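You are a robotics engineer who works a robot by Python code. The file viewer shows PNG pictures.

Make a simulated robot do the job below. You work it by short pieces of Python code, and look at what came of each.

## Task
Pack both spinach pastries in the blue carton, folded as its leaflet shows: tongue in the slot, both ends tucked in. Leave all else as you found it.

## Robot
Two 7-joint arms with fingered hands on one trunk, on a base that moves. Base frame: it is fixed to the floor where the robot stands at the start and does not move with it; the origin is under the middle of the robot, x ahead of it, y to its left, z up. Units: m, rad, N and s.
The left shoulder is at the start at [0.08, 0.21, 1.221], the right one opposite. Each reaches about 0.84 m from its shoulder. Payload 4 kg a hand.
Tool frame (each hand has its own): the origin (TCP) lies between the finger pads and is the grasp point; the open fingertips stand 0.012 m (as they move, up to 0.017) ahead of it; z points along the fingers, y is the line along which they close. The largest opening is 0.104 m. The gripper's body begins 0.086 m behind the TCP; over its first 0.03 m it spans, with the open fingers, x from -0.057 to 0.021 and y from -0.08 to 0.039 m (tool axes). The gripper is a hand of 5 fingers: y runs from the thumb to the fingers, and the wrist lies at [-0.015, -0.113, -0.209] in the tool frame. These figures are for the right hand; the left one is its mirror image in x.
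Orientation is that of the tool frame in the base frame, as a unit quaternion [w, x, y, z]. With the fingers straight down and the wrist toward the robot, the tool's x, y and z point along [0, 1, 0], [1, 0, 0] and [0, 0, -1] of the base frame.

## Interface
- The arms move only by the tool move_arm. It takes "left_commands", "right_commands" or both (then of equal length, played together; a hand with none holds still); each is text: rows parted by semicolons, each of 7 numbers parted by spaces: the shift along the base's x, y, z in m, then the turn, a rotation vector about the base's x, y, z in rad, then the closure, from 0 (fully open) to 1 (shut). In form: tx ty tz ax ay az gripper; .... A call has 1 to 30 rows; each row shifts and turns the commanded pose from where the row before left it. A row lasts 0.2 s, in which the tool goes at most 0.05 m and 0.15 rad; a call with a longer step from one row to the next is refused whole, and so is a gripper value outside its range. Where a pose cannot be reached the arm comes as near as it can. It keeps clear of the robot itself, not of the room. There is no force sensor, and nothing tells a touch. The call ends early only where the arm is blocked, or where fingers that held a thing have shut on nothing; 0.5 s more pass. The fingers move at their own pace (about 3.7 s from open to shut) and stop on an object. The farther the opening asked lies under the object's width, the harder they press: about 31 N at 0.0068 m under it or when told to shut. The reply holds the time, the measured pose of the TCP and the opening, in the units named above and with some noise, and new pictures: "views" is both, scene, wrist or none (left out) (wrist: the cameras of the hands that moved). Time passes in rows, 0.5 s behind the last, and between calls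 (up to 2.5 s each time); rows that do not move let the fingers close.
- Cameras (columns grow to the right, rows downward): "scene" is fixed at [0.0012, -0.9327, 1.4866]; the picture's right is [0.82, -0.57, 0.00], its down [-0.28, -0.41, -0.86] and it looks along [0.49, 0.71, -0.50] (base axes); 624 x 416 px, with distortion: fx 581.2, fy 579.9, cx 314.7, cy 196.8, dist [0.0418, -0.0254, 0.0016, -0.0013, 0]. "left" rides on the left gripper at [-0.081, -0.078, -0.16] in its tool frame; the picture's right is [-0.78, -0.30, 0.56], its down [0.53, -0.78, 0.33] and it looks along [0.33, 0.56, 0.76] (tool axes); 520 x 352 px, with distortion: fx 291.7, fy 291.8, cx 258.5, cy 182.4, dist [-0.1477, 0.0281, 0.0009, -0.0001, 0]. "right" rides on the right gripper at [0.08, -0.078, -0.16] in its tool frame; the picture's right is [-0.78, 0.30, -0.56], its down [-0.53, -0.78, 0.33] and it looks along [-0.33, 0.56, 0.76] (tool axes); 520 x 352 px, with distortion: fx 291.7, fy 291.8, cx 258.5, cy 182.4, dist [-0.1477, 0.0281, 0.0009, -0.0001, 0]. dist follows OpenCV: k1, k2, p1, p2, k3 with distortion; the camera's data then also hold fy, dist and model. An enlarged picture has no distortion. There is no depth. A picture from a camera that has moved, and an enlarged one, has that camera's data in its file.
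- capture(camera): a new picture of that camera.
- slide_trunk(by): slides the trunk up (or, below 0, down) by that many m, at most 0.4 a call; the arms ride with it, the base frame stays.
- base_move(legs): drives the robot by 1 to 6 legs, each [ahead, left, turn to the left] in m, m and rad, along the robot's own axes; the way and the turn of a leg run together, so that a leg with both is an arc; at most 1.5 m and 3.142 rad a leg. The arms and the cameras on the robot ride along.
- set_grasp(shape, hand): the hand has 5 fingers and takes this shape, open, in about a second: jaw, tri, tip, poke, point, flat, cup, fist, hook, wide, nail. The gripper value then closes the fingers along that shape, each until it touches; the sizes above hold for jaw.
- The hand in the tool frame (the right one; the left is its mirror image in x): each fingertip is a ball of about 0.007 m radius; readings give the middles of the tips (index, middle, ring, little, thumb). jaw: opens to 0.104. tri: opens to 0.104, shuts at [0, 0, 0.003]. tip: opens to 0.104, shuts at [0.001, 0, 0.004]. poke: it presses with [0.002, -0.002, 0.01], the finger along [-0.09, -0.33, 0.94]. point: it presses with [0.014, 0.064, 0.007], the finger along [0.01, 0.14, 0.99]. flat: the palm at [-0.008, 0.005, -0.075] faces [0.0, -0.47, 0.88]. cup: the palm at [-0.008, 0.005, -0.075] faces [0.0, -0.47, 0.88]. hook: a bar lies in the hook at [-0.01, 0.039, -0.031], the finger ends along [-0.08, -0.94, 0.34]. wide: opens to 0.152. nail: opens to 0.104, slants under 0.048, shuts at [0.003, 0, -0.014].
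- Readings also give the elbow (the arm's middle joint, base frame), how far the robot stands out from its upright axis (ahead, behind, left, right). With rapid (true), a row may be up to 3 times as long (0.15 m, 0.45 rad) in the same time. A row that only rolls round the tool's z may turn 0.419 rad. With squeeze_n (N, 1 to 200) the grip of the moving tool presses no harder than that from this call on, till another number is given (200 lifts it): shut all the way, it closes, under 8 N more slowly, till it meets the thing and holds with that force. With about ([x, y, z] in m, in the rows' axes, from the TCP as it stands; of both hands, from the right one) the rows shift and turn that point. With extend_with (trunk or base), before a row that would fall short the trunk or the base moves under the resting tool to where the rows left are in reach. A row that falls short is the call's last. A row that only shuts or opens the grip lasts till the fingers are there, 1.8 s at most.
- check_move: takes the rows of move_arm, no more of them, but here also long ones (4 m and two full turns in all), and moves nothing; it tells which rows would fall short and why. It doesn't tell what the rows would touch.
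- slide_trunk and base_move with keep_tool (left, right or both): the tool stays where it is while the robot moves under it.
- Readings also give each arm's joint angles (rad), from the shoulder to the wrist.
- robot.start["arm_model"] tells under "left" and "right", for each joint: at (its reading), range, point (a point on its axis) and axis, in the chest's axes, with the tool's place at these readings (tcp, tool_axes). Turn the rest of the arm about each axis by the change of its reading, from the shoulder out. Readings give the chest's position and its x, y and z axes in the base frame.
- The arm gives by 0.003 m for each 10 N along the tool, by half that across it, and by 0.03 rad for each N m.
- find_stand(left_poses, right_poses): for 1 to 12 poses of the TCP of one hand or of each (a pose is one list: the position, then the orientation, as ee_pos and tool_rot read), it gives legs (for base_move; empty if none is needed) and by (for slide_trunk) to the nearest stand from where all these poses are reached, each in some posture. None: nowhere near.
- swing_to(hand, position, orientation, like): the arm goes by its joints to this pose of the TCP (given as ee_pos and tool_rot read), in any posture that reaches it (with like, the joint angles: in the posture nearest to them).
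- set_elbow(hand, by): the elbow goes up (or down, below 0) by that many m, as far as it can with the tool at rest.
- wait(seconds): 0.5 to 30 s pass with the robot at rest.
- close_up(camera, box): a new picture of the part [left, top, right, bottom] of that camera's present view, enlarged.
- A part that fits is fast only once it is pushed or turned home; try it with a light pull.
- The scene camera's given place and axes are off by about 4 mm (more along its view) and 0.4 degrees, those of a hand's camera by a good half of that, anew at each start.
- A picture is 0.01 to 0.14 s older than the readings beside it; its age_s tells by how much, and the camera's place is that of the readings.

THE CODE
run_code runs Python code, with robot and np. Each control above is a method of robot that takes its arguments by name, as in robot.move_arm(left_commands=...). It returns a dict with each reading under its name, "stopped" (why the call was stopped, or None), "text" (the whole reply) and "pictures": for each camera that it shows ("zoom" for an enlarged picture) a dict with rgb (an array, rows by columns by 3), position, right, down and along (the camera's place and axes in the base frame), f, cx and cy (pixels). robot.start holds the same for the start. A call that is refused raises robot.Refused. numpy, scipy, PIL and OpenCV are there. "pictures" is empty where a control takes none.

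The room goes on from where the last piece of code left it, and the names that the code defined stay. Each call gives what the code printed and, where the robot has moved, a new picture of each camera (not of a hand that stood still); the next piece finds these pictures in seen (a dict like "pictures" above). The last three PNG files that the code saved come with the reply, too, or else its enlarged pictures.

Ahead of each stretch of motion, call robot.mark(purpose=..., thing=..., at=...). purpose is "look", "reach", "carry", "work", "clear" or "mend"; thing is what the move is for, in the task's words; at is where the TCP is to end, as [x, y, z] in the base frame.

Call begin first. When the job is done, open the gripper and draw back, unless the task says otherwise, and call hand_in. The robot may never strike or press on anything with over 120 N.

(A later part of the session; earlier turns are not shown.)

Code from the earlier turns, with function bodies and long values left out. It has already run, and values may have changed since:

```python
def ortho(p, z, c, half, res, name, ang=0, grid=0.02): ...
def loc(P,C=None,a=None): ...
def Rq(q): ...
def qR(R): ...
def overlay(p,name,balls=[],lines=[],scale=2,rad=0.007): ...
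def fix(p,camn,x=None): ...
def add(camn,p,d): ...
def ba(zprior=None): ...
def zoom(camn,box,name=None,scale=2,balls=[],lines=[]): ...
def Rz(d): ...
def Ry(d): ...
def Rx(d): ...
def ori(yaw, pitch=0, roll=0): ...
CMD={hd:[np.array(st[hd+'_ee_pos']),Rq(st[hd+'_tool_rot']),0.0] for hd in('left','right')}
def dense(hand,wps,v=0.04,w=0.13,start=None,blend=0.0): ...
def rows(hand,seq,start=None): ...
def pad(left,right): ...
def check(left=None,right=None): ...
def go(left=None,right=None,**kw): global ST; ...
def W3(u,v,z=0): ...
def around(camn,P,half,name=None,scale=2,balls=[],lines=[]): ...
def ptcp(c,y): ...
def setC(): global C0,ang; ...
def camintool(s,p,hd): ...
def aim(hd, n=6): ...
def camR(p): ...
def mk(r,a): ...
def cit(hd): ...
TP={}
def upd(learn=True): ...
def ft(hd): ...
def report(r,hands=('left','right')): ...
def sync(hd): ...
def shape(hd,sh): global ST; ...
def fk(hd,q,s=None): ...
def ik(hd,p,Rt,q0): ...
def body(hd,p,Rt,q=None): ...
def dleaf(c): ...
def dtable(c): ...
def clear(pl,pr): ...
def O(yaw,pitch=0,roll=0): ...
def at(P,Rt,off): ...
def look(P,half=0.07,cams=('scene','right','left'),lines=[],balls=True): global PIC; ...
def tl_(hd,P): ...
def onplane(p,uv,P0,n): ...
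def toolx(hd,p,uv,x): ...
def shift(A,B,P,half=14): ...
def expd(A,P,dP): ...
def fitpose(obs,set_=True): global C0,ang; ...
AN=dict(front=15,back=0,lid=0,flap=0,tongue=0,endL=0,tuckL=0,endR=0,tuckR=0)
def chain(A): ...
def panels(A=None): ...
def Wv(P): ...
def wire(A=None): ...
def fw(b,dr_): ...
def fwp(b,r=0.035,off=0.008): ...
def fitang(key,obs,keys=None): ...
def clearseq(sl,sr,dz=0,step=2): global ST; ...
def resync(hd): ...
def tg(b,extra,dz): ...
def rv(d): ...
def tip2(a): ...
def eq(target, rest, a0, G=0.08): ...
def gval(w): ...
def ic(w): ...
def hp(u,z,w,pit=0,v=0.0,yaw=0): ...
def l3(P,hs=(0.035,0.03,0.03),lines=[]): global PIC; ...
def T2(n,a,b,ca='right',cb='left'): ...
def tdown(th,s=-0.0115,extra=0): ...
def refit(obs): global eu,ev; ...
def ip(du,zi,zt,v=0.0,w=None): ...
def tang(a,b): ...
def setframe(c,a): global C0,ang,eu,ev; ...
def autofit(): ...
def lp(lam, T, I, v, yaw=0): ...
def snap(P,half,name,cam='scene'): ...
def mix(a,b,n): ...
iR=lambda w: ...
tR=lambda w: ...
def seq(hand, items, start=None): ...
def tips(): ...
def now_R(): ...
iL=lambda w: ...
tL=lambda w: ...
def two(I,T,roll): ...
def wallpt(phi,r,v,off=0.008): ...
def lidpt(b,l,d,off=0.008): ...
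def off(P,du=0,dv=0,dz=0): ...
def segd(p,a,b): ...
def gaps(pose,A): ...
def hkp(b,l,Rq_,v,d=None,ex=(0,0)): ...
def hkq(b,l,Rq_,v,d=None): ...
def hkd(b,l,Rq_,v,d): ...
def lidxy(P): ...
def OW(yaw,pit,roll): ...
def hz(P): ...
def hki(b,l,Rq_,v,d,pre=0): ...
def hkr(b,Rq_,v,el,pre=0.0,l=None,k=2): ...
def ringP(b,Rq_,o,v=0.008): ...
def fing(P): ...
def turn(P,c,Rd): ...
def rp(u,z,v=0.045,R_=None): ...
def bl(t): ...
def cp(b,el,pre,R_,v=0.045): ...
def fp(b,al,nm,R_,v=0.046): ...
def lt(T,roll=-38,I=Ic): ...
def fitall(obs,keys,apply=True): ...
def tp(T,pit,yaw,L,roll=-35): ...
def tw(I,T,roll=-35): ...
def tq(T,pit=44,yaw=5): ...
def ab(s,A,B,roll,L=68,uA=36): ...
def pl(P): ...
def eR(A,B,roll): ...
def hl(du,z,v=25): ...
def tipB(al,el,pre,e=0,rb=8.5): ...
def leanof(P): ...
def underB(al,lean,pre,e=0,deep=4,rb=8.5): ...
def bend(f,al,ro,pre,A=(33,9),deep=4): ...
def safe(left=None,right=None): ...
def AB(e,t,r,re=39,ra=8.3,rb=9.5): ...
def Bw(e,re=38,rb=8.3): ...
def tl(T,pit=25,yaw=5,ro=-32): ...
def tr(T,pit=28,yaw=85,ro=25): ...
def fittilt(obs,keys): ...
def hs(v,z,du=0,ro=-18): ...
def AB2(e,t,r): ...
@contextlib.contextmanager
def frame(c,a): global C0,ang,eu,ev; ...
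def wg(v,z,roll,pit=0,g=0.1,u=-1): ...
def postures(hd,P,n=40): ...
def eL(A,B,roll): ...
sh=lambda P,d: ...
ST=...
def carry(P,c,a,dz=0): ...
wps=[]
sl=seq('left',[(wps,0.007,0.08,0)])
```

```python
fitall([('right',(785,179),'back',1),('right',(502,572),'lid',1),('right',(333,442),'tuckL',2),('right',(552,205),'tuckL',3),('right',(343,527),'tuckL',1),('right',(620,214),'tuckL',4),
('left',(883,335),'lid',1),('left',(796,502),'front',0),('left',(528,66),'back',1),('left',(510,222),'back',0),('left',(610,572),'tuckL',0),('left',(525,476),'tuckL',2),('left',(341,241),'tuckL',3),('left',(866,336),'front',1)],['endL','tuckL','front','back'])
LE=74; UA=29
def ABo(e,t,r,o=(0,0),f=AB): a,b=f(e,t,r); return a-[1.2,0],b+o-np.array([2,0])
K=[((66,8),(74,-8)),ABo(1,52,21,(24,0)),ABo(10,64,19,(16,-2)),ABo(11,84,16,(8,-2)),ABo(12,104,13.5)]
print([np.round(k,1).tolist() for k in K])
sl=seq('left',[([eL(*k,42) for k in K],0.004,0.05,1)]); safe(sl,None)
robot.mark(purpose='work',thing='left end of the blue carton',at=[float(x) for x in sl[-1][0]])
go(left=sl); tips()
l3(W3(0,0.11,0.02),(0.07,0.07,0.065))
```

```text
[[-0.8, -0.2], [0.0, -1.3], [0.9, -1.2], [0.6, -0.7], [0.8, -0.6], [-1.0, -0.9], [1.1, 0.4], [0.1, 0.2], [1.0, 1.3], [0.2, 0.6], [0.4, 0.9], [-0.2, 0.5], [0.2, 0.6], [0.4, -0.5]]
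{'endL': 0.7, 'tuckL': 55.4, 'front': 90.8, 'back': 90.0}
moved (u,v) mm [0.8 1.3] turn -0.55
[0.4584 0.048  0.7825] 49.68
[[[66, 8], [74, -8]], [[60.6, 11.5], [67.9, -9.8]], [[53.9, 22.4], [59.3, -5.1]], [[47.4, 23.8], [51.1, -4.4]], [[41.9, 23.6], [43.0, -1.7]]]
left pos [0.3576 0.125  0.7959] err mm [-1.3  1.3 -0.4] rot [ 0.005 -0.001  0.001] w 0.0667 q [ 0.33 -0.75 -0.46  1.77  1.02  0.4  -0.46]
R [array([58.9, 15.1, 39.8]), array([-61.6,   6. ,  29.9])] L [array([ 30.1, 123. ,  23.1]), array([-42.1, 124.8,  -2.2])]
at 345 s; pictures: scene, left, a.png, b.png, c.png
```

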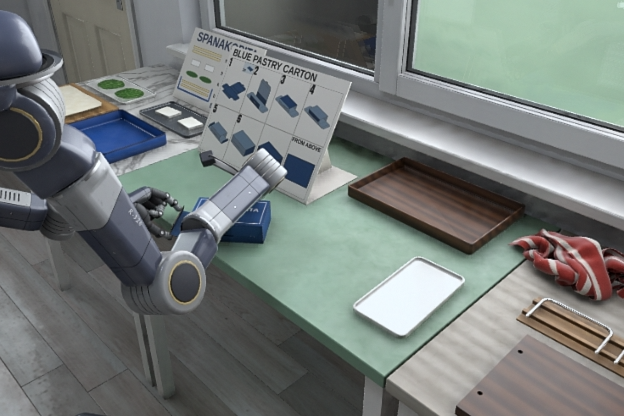

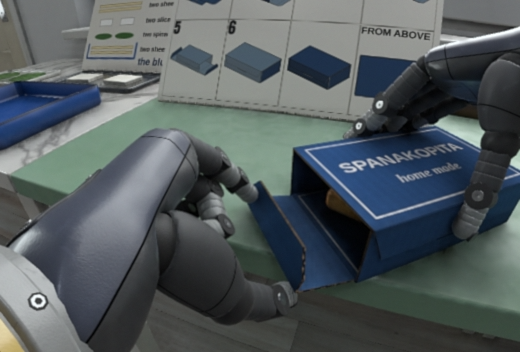

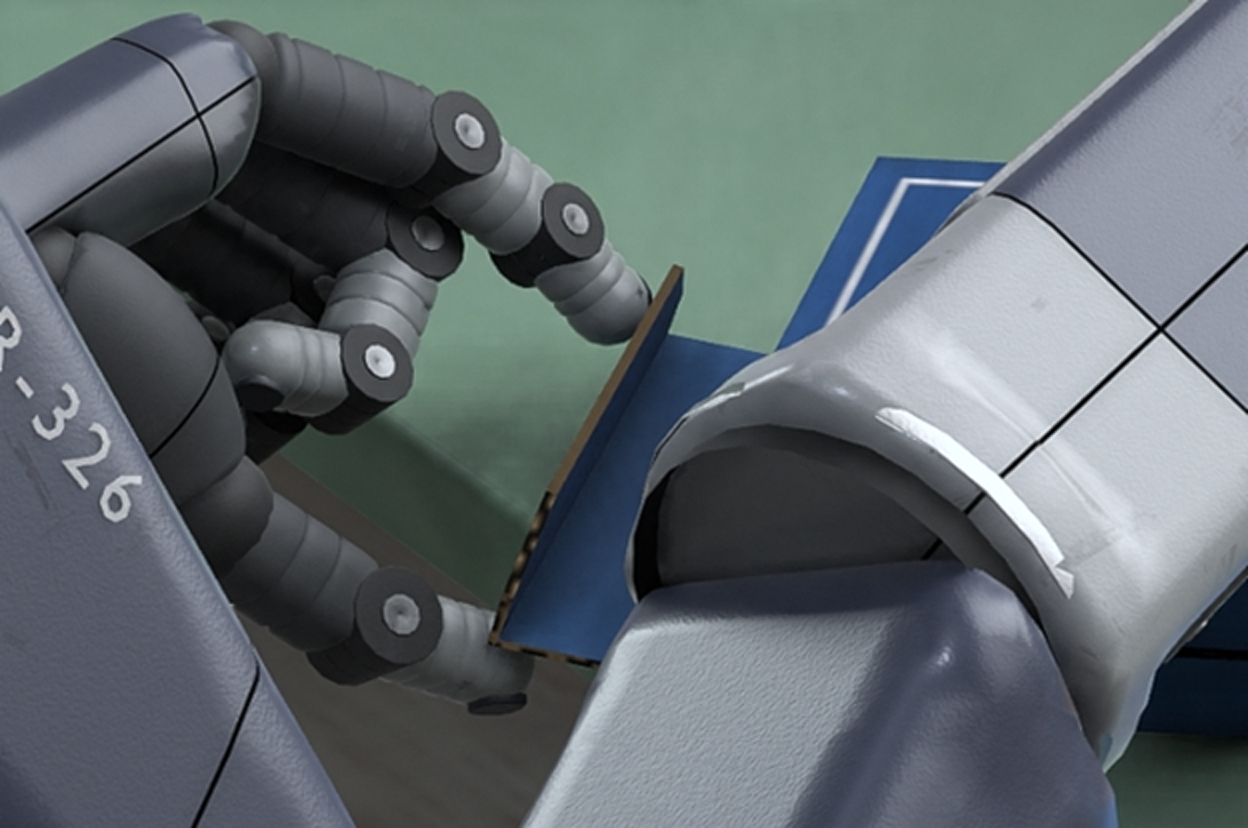

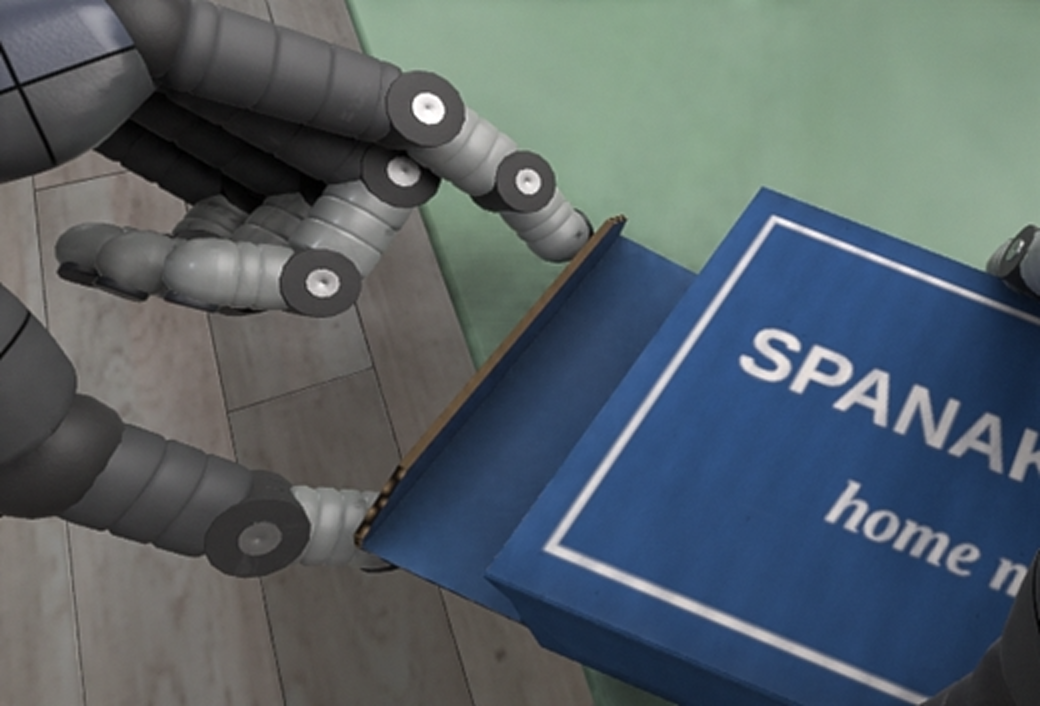

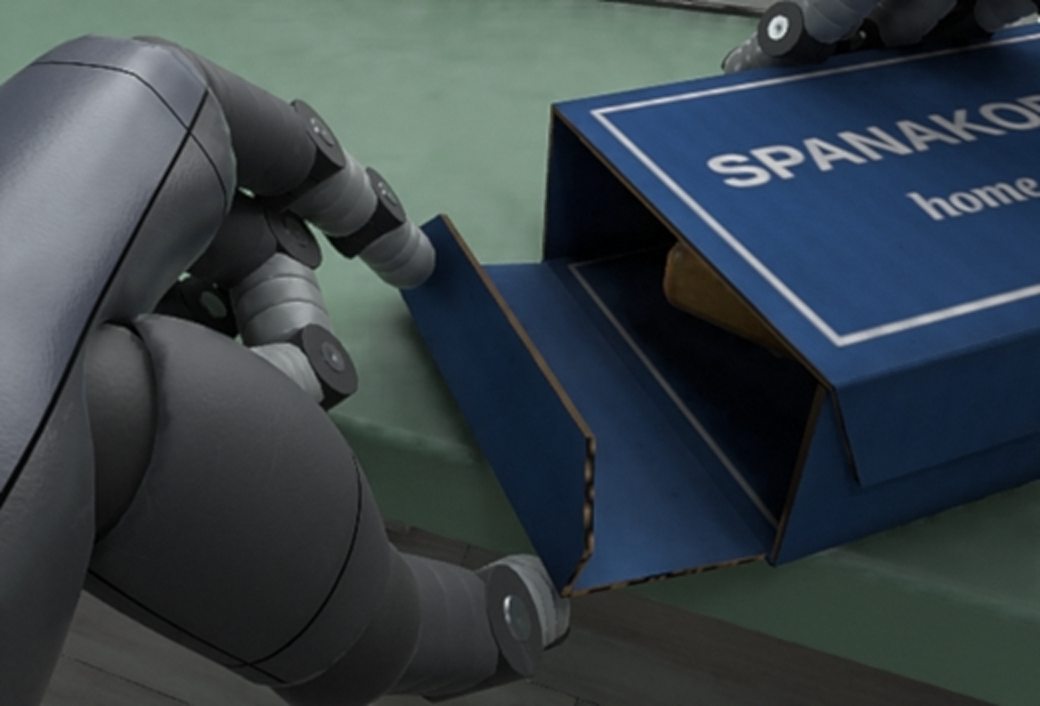

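```python
fitall([('right',(762,187),'back',1),('right',(485,575),'lid',1),('right',(400,468),'tuckL',2),('right',(614,218),'tuckL',3),('right',(359,543),'tuckL',0),
('left',(832,391),'lid',1),('left',(773,564),'front',0),('left',(553,104),'back',1),('left',(544,262),'back',0),('left',(566,595),'tuckL',0),('left',(590,437),'tuckL',2),('left',(443,215),'tuckL',3)],['endL','tuckL'])
K=[ABo(17,108,12.5,(-2,-0.5)),ABo(25,114,11,(-2,-1)),ABo(38,119,10,(-1,-1))]
print([np.round(k,1).tolist() for k in K])
sl=seq('left',[([eL(*k,42) for k in K],0.003,0.05,1)]); safe(sl,None)
robot.mark(purpose='work',thing='left end of the blue carton',at=[float(x) for x in sl[-1][0]])
go(left=sl); tips()
l3(W3(0,0.10,0.025),(0.07,0.07,0.06))
```

```text
[[-0.5, 0.6], [0.1, -0.7], [1.2, -1.2], [-0.4, -0.2], [0.3, 0.0], [0.9, 0.2], [-0.2, 0.3], [0.3, 1.5], [-0.1, 0.3], [-0.3, 0.4], [-0.0, 0.3], [0.0, -0.2]]
{'endL': 11.7, 'tuckL': 100.0}
moved (u,v) mm [-0.8 -0.9] turn -0.04
[0.4586 0.0468 0.7825] 49.64
[[[39.1, 26.4], [40.1, 1.4]], [[34.5, 30.4], [37.9, 6.4]], [[26.3, 36.7], [33.9, 14.6]]]
left pos [0.3671 0.1172 0.8114] err mm [-1.4  2.5  0.4] rot [ 0.001 -0.002 -0.001] w 0.0546 q [ 0.36 -0.75 -0.44  1.86  1.26  0.21 -0.72]
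R [array([59.7, 15.4, 38.5]), array([-59.8,   5.5,  30.1])] L [array([ 26.9, 109. ,  36.9]), array([-37.6, 117.2,  16.4])]
at 347 s; pictures: scene, left, a.png, b.png, c.png
```

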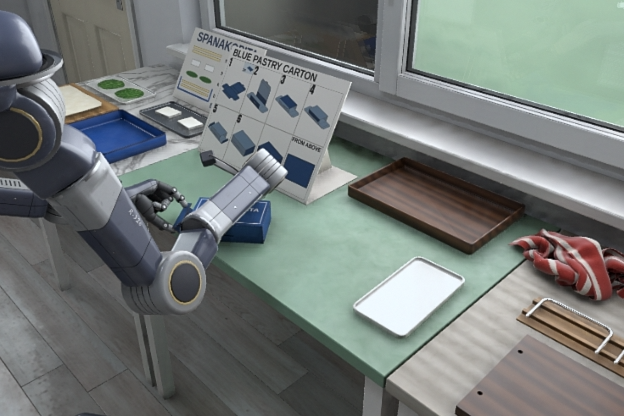

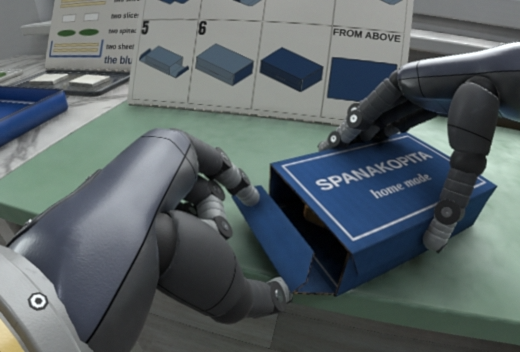

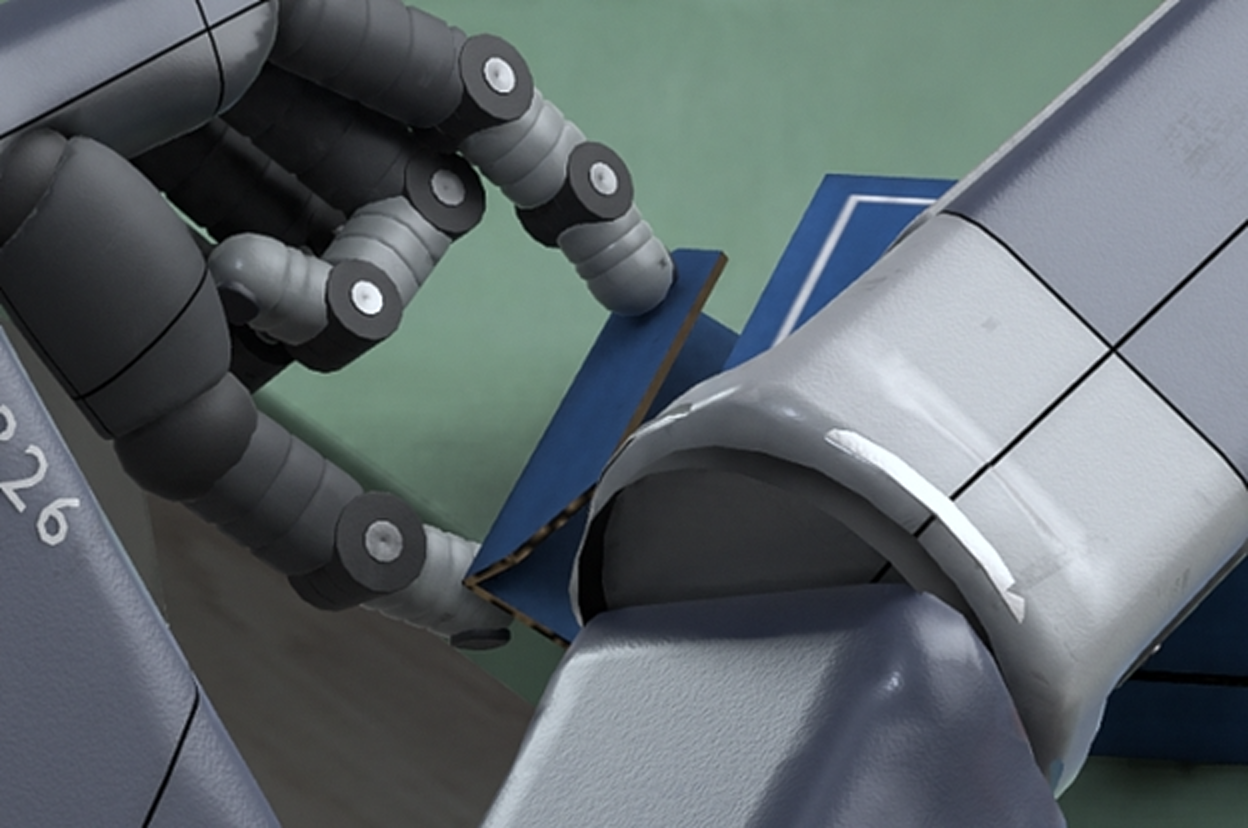

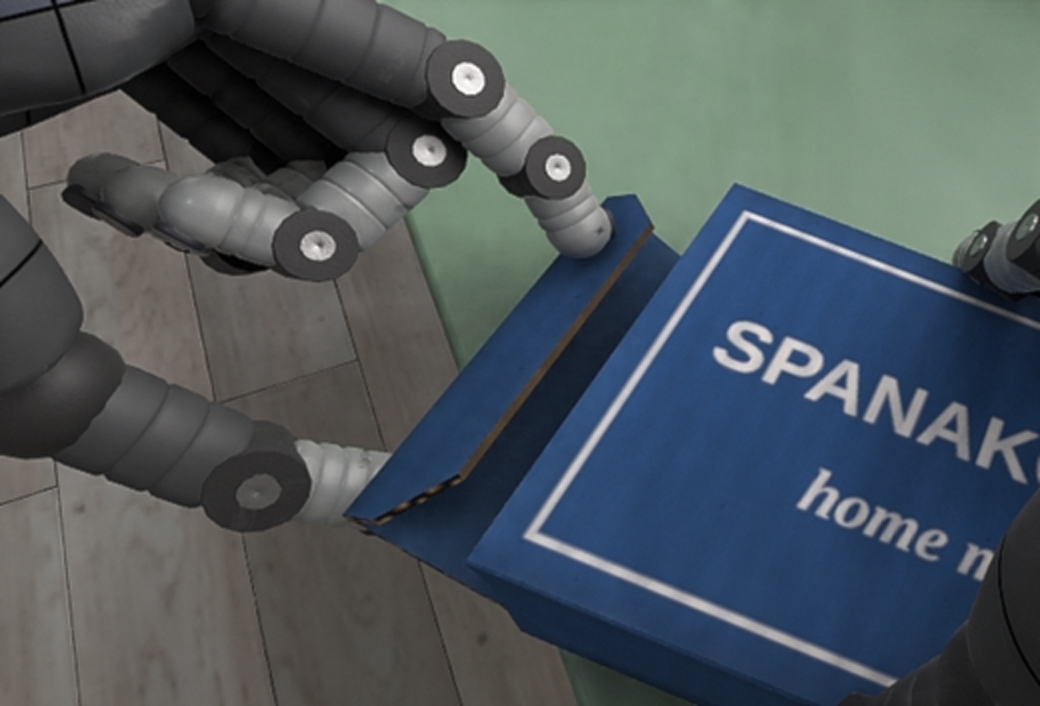

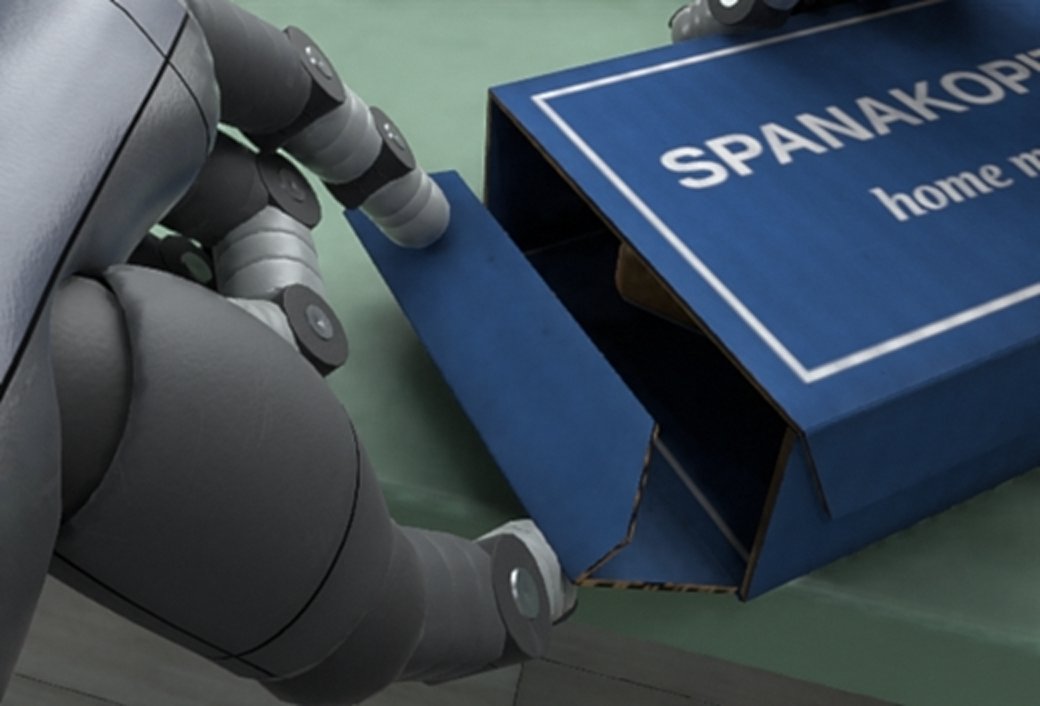

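```python
fitall([('right',(735,184),'back',1),('right',(466,563),'lid',1),('right',(462,478),'tuckL',2),('right',(652,229),'tuckL',3),('right',(350,518),'tuckL',0),
('left',(803,435),'lid',1),('left',(743,599),'front',0),('left',(489,88),'back',1),('left',(580,582),'tuckL',0),('left',(657,427),'tuckL',2),('left',(456,172),'tuckL',3),('left',(345,214),'tuckL',5)],['endL','tuckL'])
T2('back top',(735,184),(489,88));T2('lid fl',(466,563),(803,435));T2('tuck2',(461,475),(656,425));T2('tuck3',(651,226),(456,171));T2('tuck0',(345,516),(577,581))
tips()
for k in((38,119,10),(AN['endL'],AN['tuckL'],11)): print(k,np.round(AB(*k),1).tolist())
for k in((50,121,13),(57,123,11),(66,115,7.5)):
    e,t,_=np.radians(k); print(k,np.round(AB2(*k),1).tolist(),'tip',np.round([42.5*np.cos(e)+23.8*np.cos(e+t),-1+42.5*np.sin(e)+23.8*np.sin(e+t)],1))
```

```text
[[-1.0, -0.2], [0.5, -1.4], [0.8, -1.4], [0.3, -1.8], [-0.1, -1.3], [1.2, 0.6], [0.3, 0.2], [0.8, 1.9], [-0.0, 0.9], [0.4, 0.6], [0.7, 1.2], [0.4, 0.1]]
{'endL': 35.1, 'tuckL': 114.6}
moved (u,v) mm [ 1.2 -0.1] turn 0.4
[0.4594 0.0476 0.7825] 50.04
back top [0.051  0.0793 0.0439] [0.0011, 0.0011] tool [0.0675 0.055  0.0212]
lid fl [-0.0526  0.08    0.0439] [0.0013, 0.0013] tool [ 0.0732 -0.0484  0.018 ]
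tuck2 [-0.0368  0.0942  0.0364] [0.0009, 0.0009] tool [ 0.082  -0.0326  0.0315]
tuck3 [0.0358 0.0942 0.0363] [0.0013, 0.0013] tool [0.0783 0.0398 0.034 ]
tuck0 [-0.0488  0.1145  0.0244] [0.001, 0.001] tool [ 0.0955 -0.0447  0.0508]
R [array([58.6, 15.1, 38.5]), array([-61. ,   6. ,  30.1])] L [array([ 26.4, 108.9,  36.9]), array([-38. , 117.5,  16.4])]
(38, 119, 10) [[27.5, 36.7], [36.9, 15.6]]
(35.1, 114.6, 11) [[29.5, 36.2], [38.2, 13.9]]
(50, 121, 13) [[15.8, 39.5], [31.6, 23.4]] tip [ 3.8 35.3]
(57, 123, 11) [[12.1, 40.6], [28.4, 27.1]] tip [-0.7 34.6]
(66, 115, 7.5) [[9.6, 43.7], [23.6, 31.2]] tip [-6.5 37.4]
at 347 s; pictures: none, as the robot has not moved
```

```python
K=[ABo(50,121,12,(-1,-1),AB2),ABo(57,122,10.5,(-1,-1),AB2),ABo(66,115,7.5,(-0.5,-1),AB2)]
K[0]=(K[0][0]+[0,1],K[0][1])
print([np.round(k,1).tolist() for k in K])
sl=seq('left',[([eL(*k,42) for k in K],0.0025,0.05,1)]); safe(sl,None); clearseq(sl,None,step=5)
robot.mark(purpose='work',thing='left end of the blue carton',at=[float(x) for x in sl[-1][0]])
go(left=sl); tips()
l3(W3(0,0.09,0.03),(0.07,0.065,0.06))
```

```text
[[[15.6, 40.3], [28.6, 22.4]], [[11.6, 40.8], [25.4, 26.1]], [[8.4, 43.7], [21.1, 30.2]]]
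 0 | [ 0.5 -0.8 -0.5  1.9  1.3  0.1 -0.8] e0.000 leaf 0.292 tab 0.061 | [ 0.3  0.5 -0.9  1.3  1.1 -1.1 -0.4] e0.000 leaf 0.142 tab 0.073 | btw 0.114 0 0
 5 | [ 0.9 -0.9 -0.5  1.9  0.9 -0.3 -0.6] e0.000 leaf 0.280 tab 0.061 | [ 0.3  0.5 -0.9  1.3  1.1 -1.1 -0.4] e0.000 leaf 0.142 tab 0.073 | btw 0.103 0 0
 8 | [ 1.  -0.9 -0.5  1.9  0.8 -0.3 -0.6] e0.000 leaf 0.279 tab 0.064 | [ 0.3  0.5 -0.9  1.3  1.1 -1.1 -0.4] e0.000 leaf 0.142 tab 0.073 | btw 0.097 0 0
left pos [0.3801 0.106  0.822 ] err mm [-0.5  1.2 -0.3] rot [ 0.006 -0.006 -0.   ] w 0.0599 q [ 0.05 -0.62 -0.34  1.94  2.17  0.4  -1.42]
R [array([58.7, 15.9, 39.4]), array([-61.2,   5.8,  30.2])] L [array([29.3, 88.1, 44.6]), array([-41.2, 105.1,  28.7])]
at 350 s; pictures: scene, left, a.png, b.png, c.png
```

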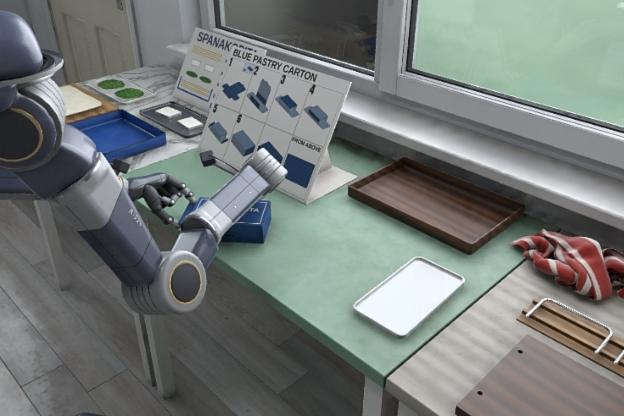

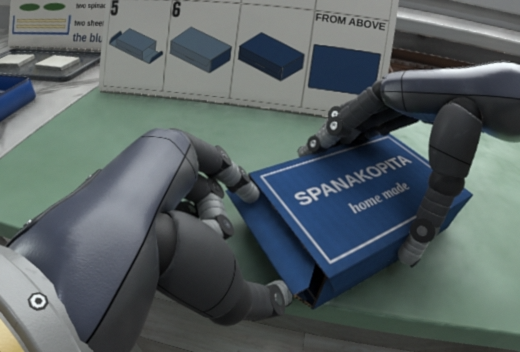

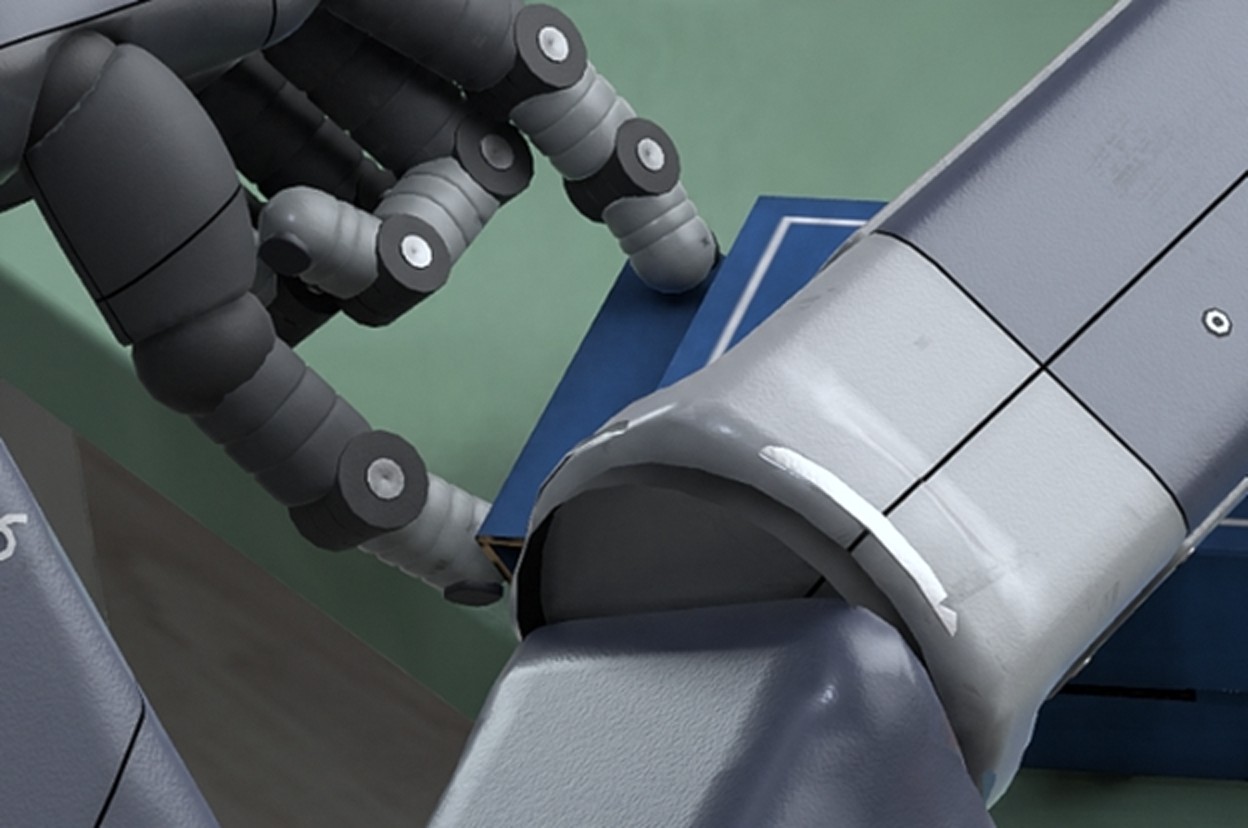

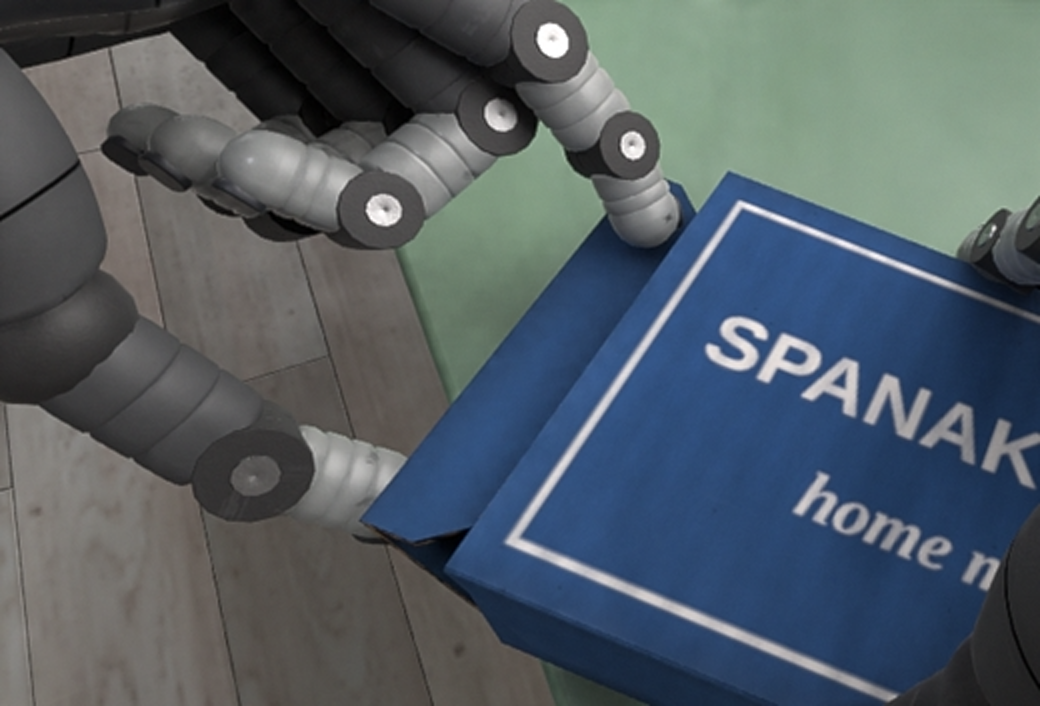

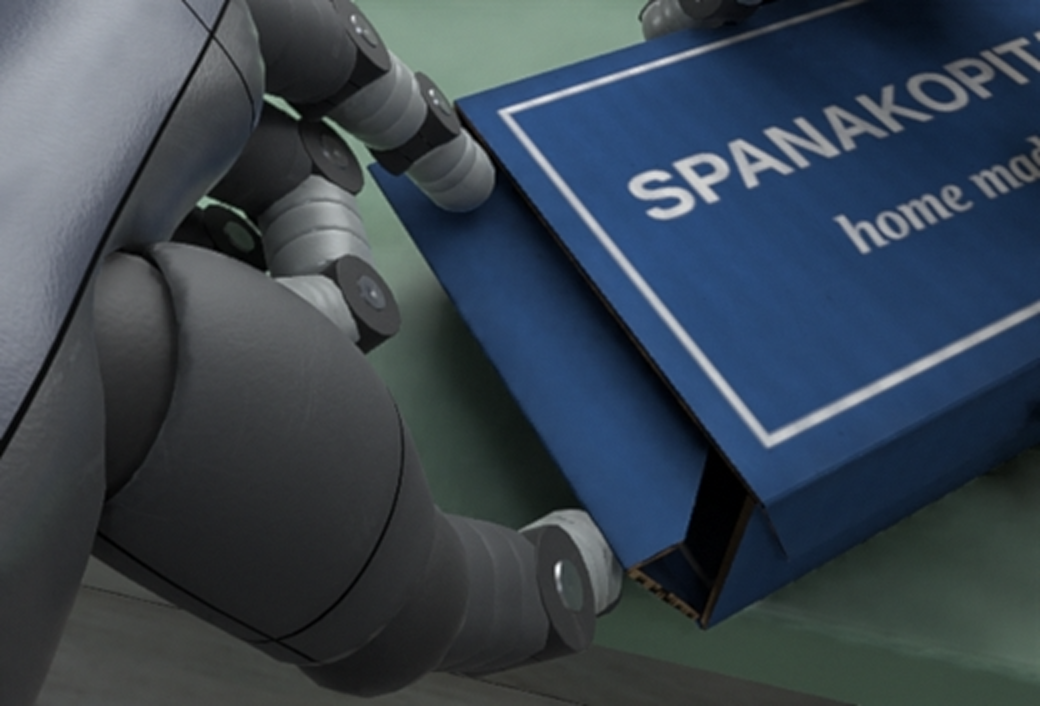

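```python
def eB(A,B,roll,L,uB):
    d=np.subtract(A,B); return ab(1,A,B,roll,L,uB+np.sqrt(L*L-d@d))
d=K[-1][0]-K[-1][1]; uB0=29-np.sqrt(74**2-d@d); print(uB0)
o=np.array([-2.5,-1])
wps=[eB((9,45.5),Bw(71)+o,42,74,uB0),eB((10,50),Bw(75)+o,42,78,uB0+1),eB((9,56),Bw(80)+o,42,78,uB0+2),eB((7,57),Bw(87)+o,42,78,uB0+3)]
sl=seq('left',[(wps,0.0022,0.05,1)]); safe(sl,None); clearseq(sl,None,step=20)
robot.mark(purpose='work',thing='left end of the blue carton',at=[float(x) for x in sl[-1][0]])
go(left=sl); tips()
l3(W3(0,0.08,0.03),(0.07,0.065,0.06))
```

```text
-42.63955287197582
 0 | [ 0.1 -0.6 -0.4  1.9  2.1  0.4 -1.4] e0.000 leaf 0.282 tab 0.066 | [ 0.3  0.5 -0.9  1.3  1.1 -1.1 -0.4] e0.000 leaf 0.142 tab 0.073 | btw 0.092 0 0
 7 | [ 0.1 -0.6 -0.5  1.9  1.7  0.6 -1. ] e0.000 leaf 0.288 tab 0.075 | [ 0.3  0.5 -0.9  1.3  1.1 -1.1 -0.4] e0.000 leaf 0.142 tab 0.073 | btw 0.076 0 0
left pos [0.3881 0.1033 0.832 ] err mm [-0.7  0.2  0.4] rot [ 0.005 -0.003  0.001] w 0.0652 q [ 0.3  -0.64 -0.6   1.88  1.64  0.53 -1.05]
R [array([58.7, 15.9, 39.1]), array([-60.2,   6.4,  30.2])] L [array([36.3, 87.4, 58.4]), array([-41.7,  87.4,  36. ])]
at 352 s; pictures: scene, left, a.png, b.png, c.png
```

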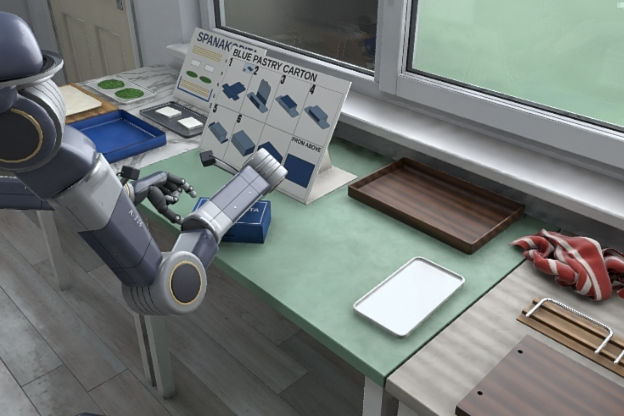

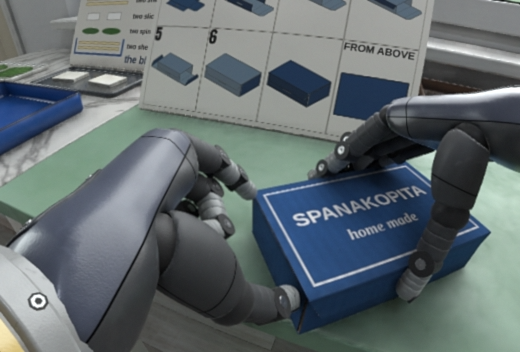

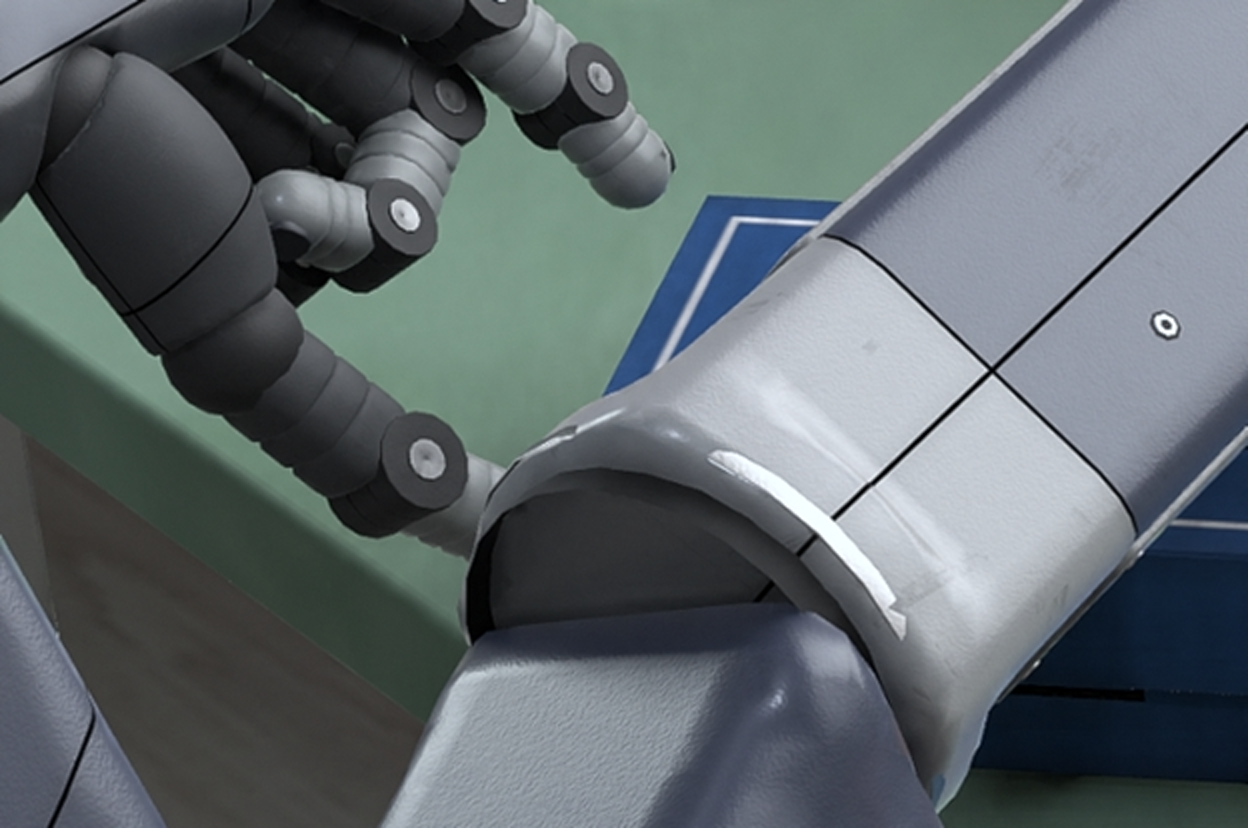

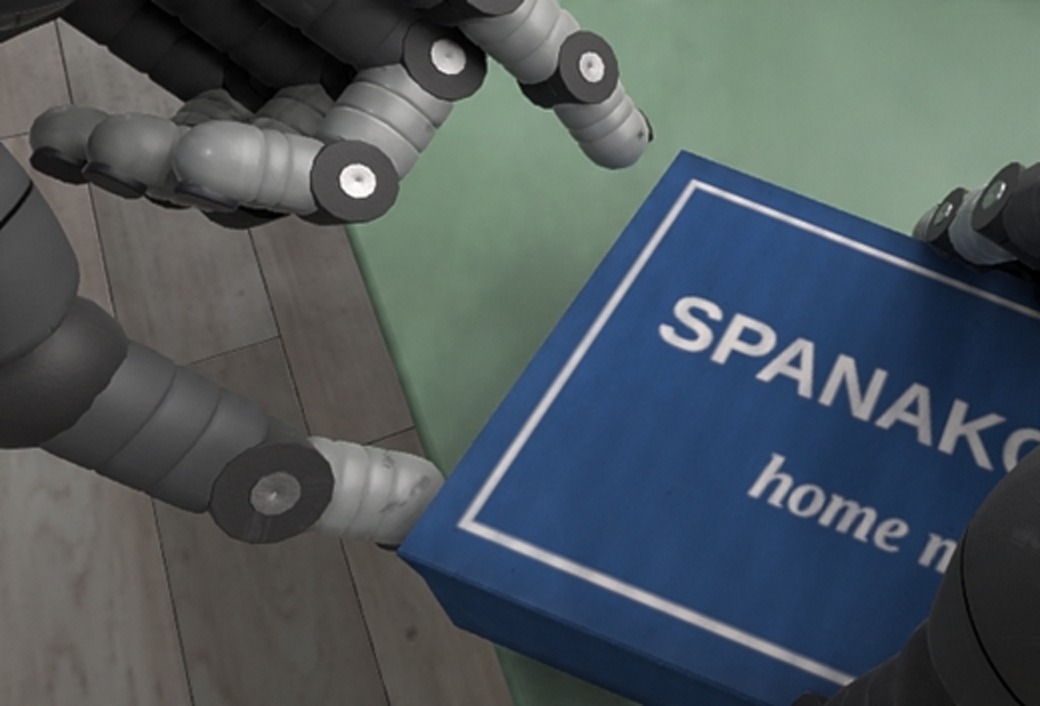

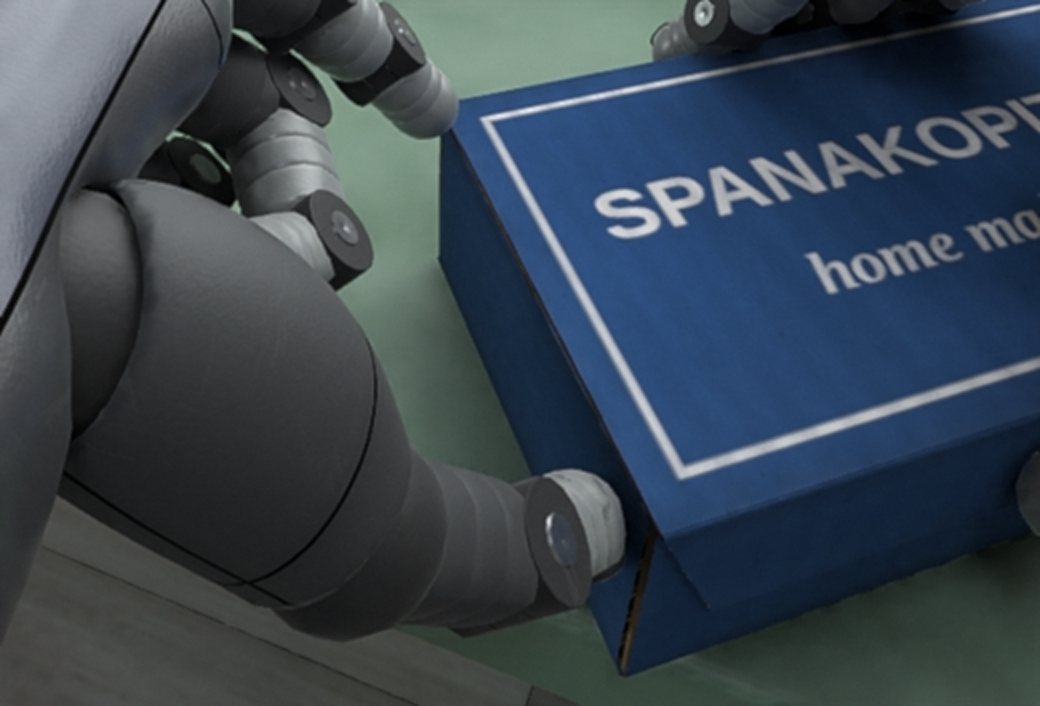

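```python
P=off(CMD['left'],0.001,-0.0025,-0.0005)
robot.mark(purpose='work',thing='left end of the blue carton',at=[float(x) for x in P[0]])
sl=seq('left',[([P],0.0015,0.05,2)]); safe(sl,None); go(left=sl); tips()
P=off(CMD['left'],0,0.010,0); P=(P[0],P[1],P[2]-0.04)
robot.mark(purpose='clear',thing='left end of the blue carton',at=[float(x) for x in P[0]])
sl=seq('left',[([P],0.003,0.05,1)]); safe(sl,None); go(left=sl); tips()
l3(W3(0,0.08,0.03),(0.07,0.065,0.06))
```

```text
left pos [0.3912 0.1039 0.8319] err mm [-0.2  1.6  0.8] rot [ 0.004 -0.004  0.002] w 0.0658 q [ 0.3  -0.63 -0.6   1.87  1.66  0.53 -1.06]
R [array([58.9, 15.9, 39.2]), array([-60.1,   6.4,  30.2])] L [array([38.7, 85.5, 58.2]), array([-37.7,  86.4,  36.6])]
left pos [0.3843 0.1108 0.8324] err mm [0.6 2.1 1.3] rot [ 0.005 -0.004 -0.001] w 0.0709 q [ 0.28 -0.66 -0.56  1.89  1.64  0.51 -1.04]
R [array([58.9, 16. , 39.2]), array([-60.1,   6.5,  30.2])] L [array([40.9, 95.4, 58.7]), array([-40.1,  96.5,  36.2])]
at 354 s; pictures: scene, left, a.png, b.png, c.png
```

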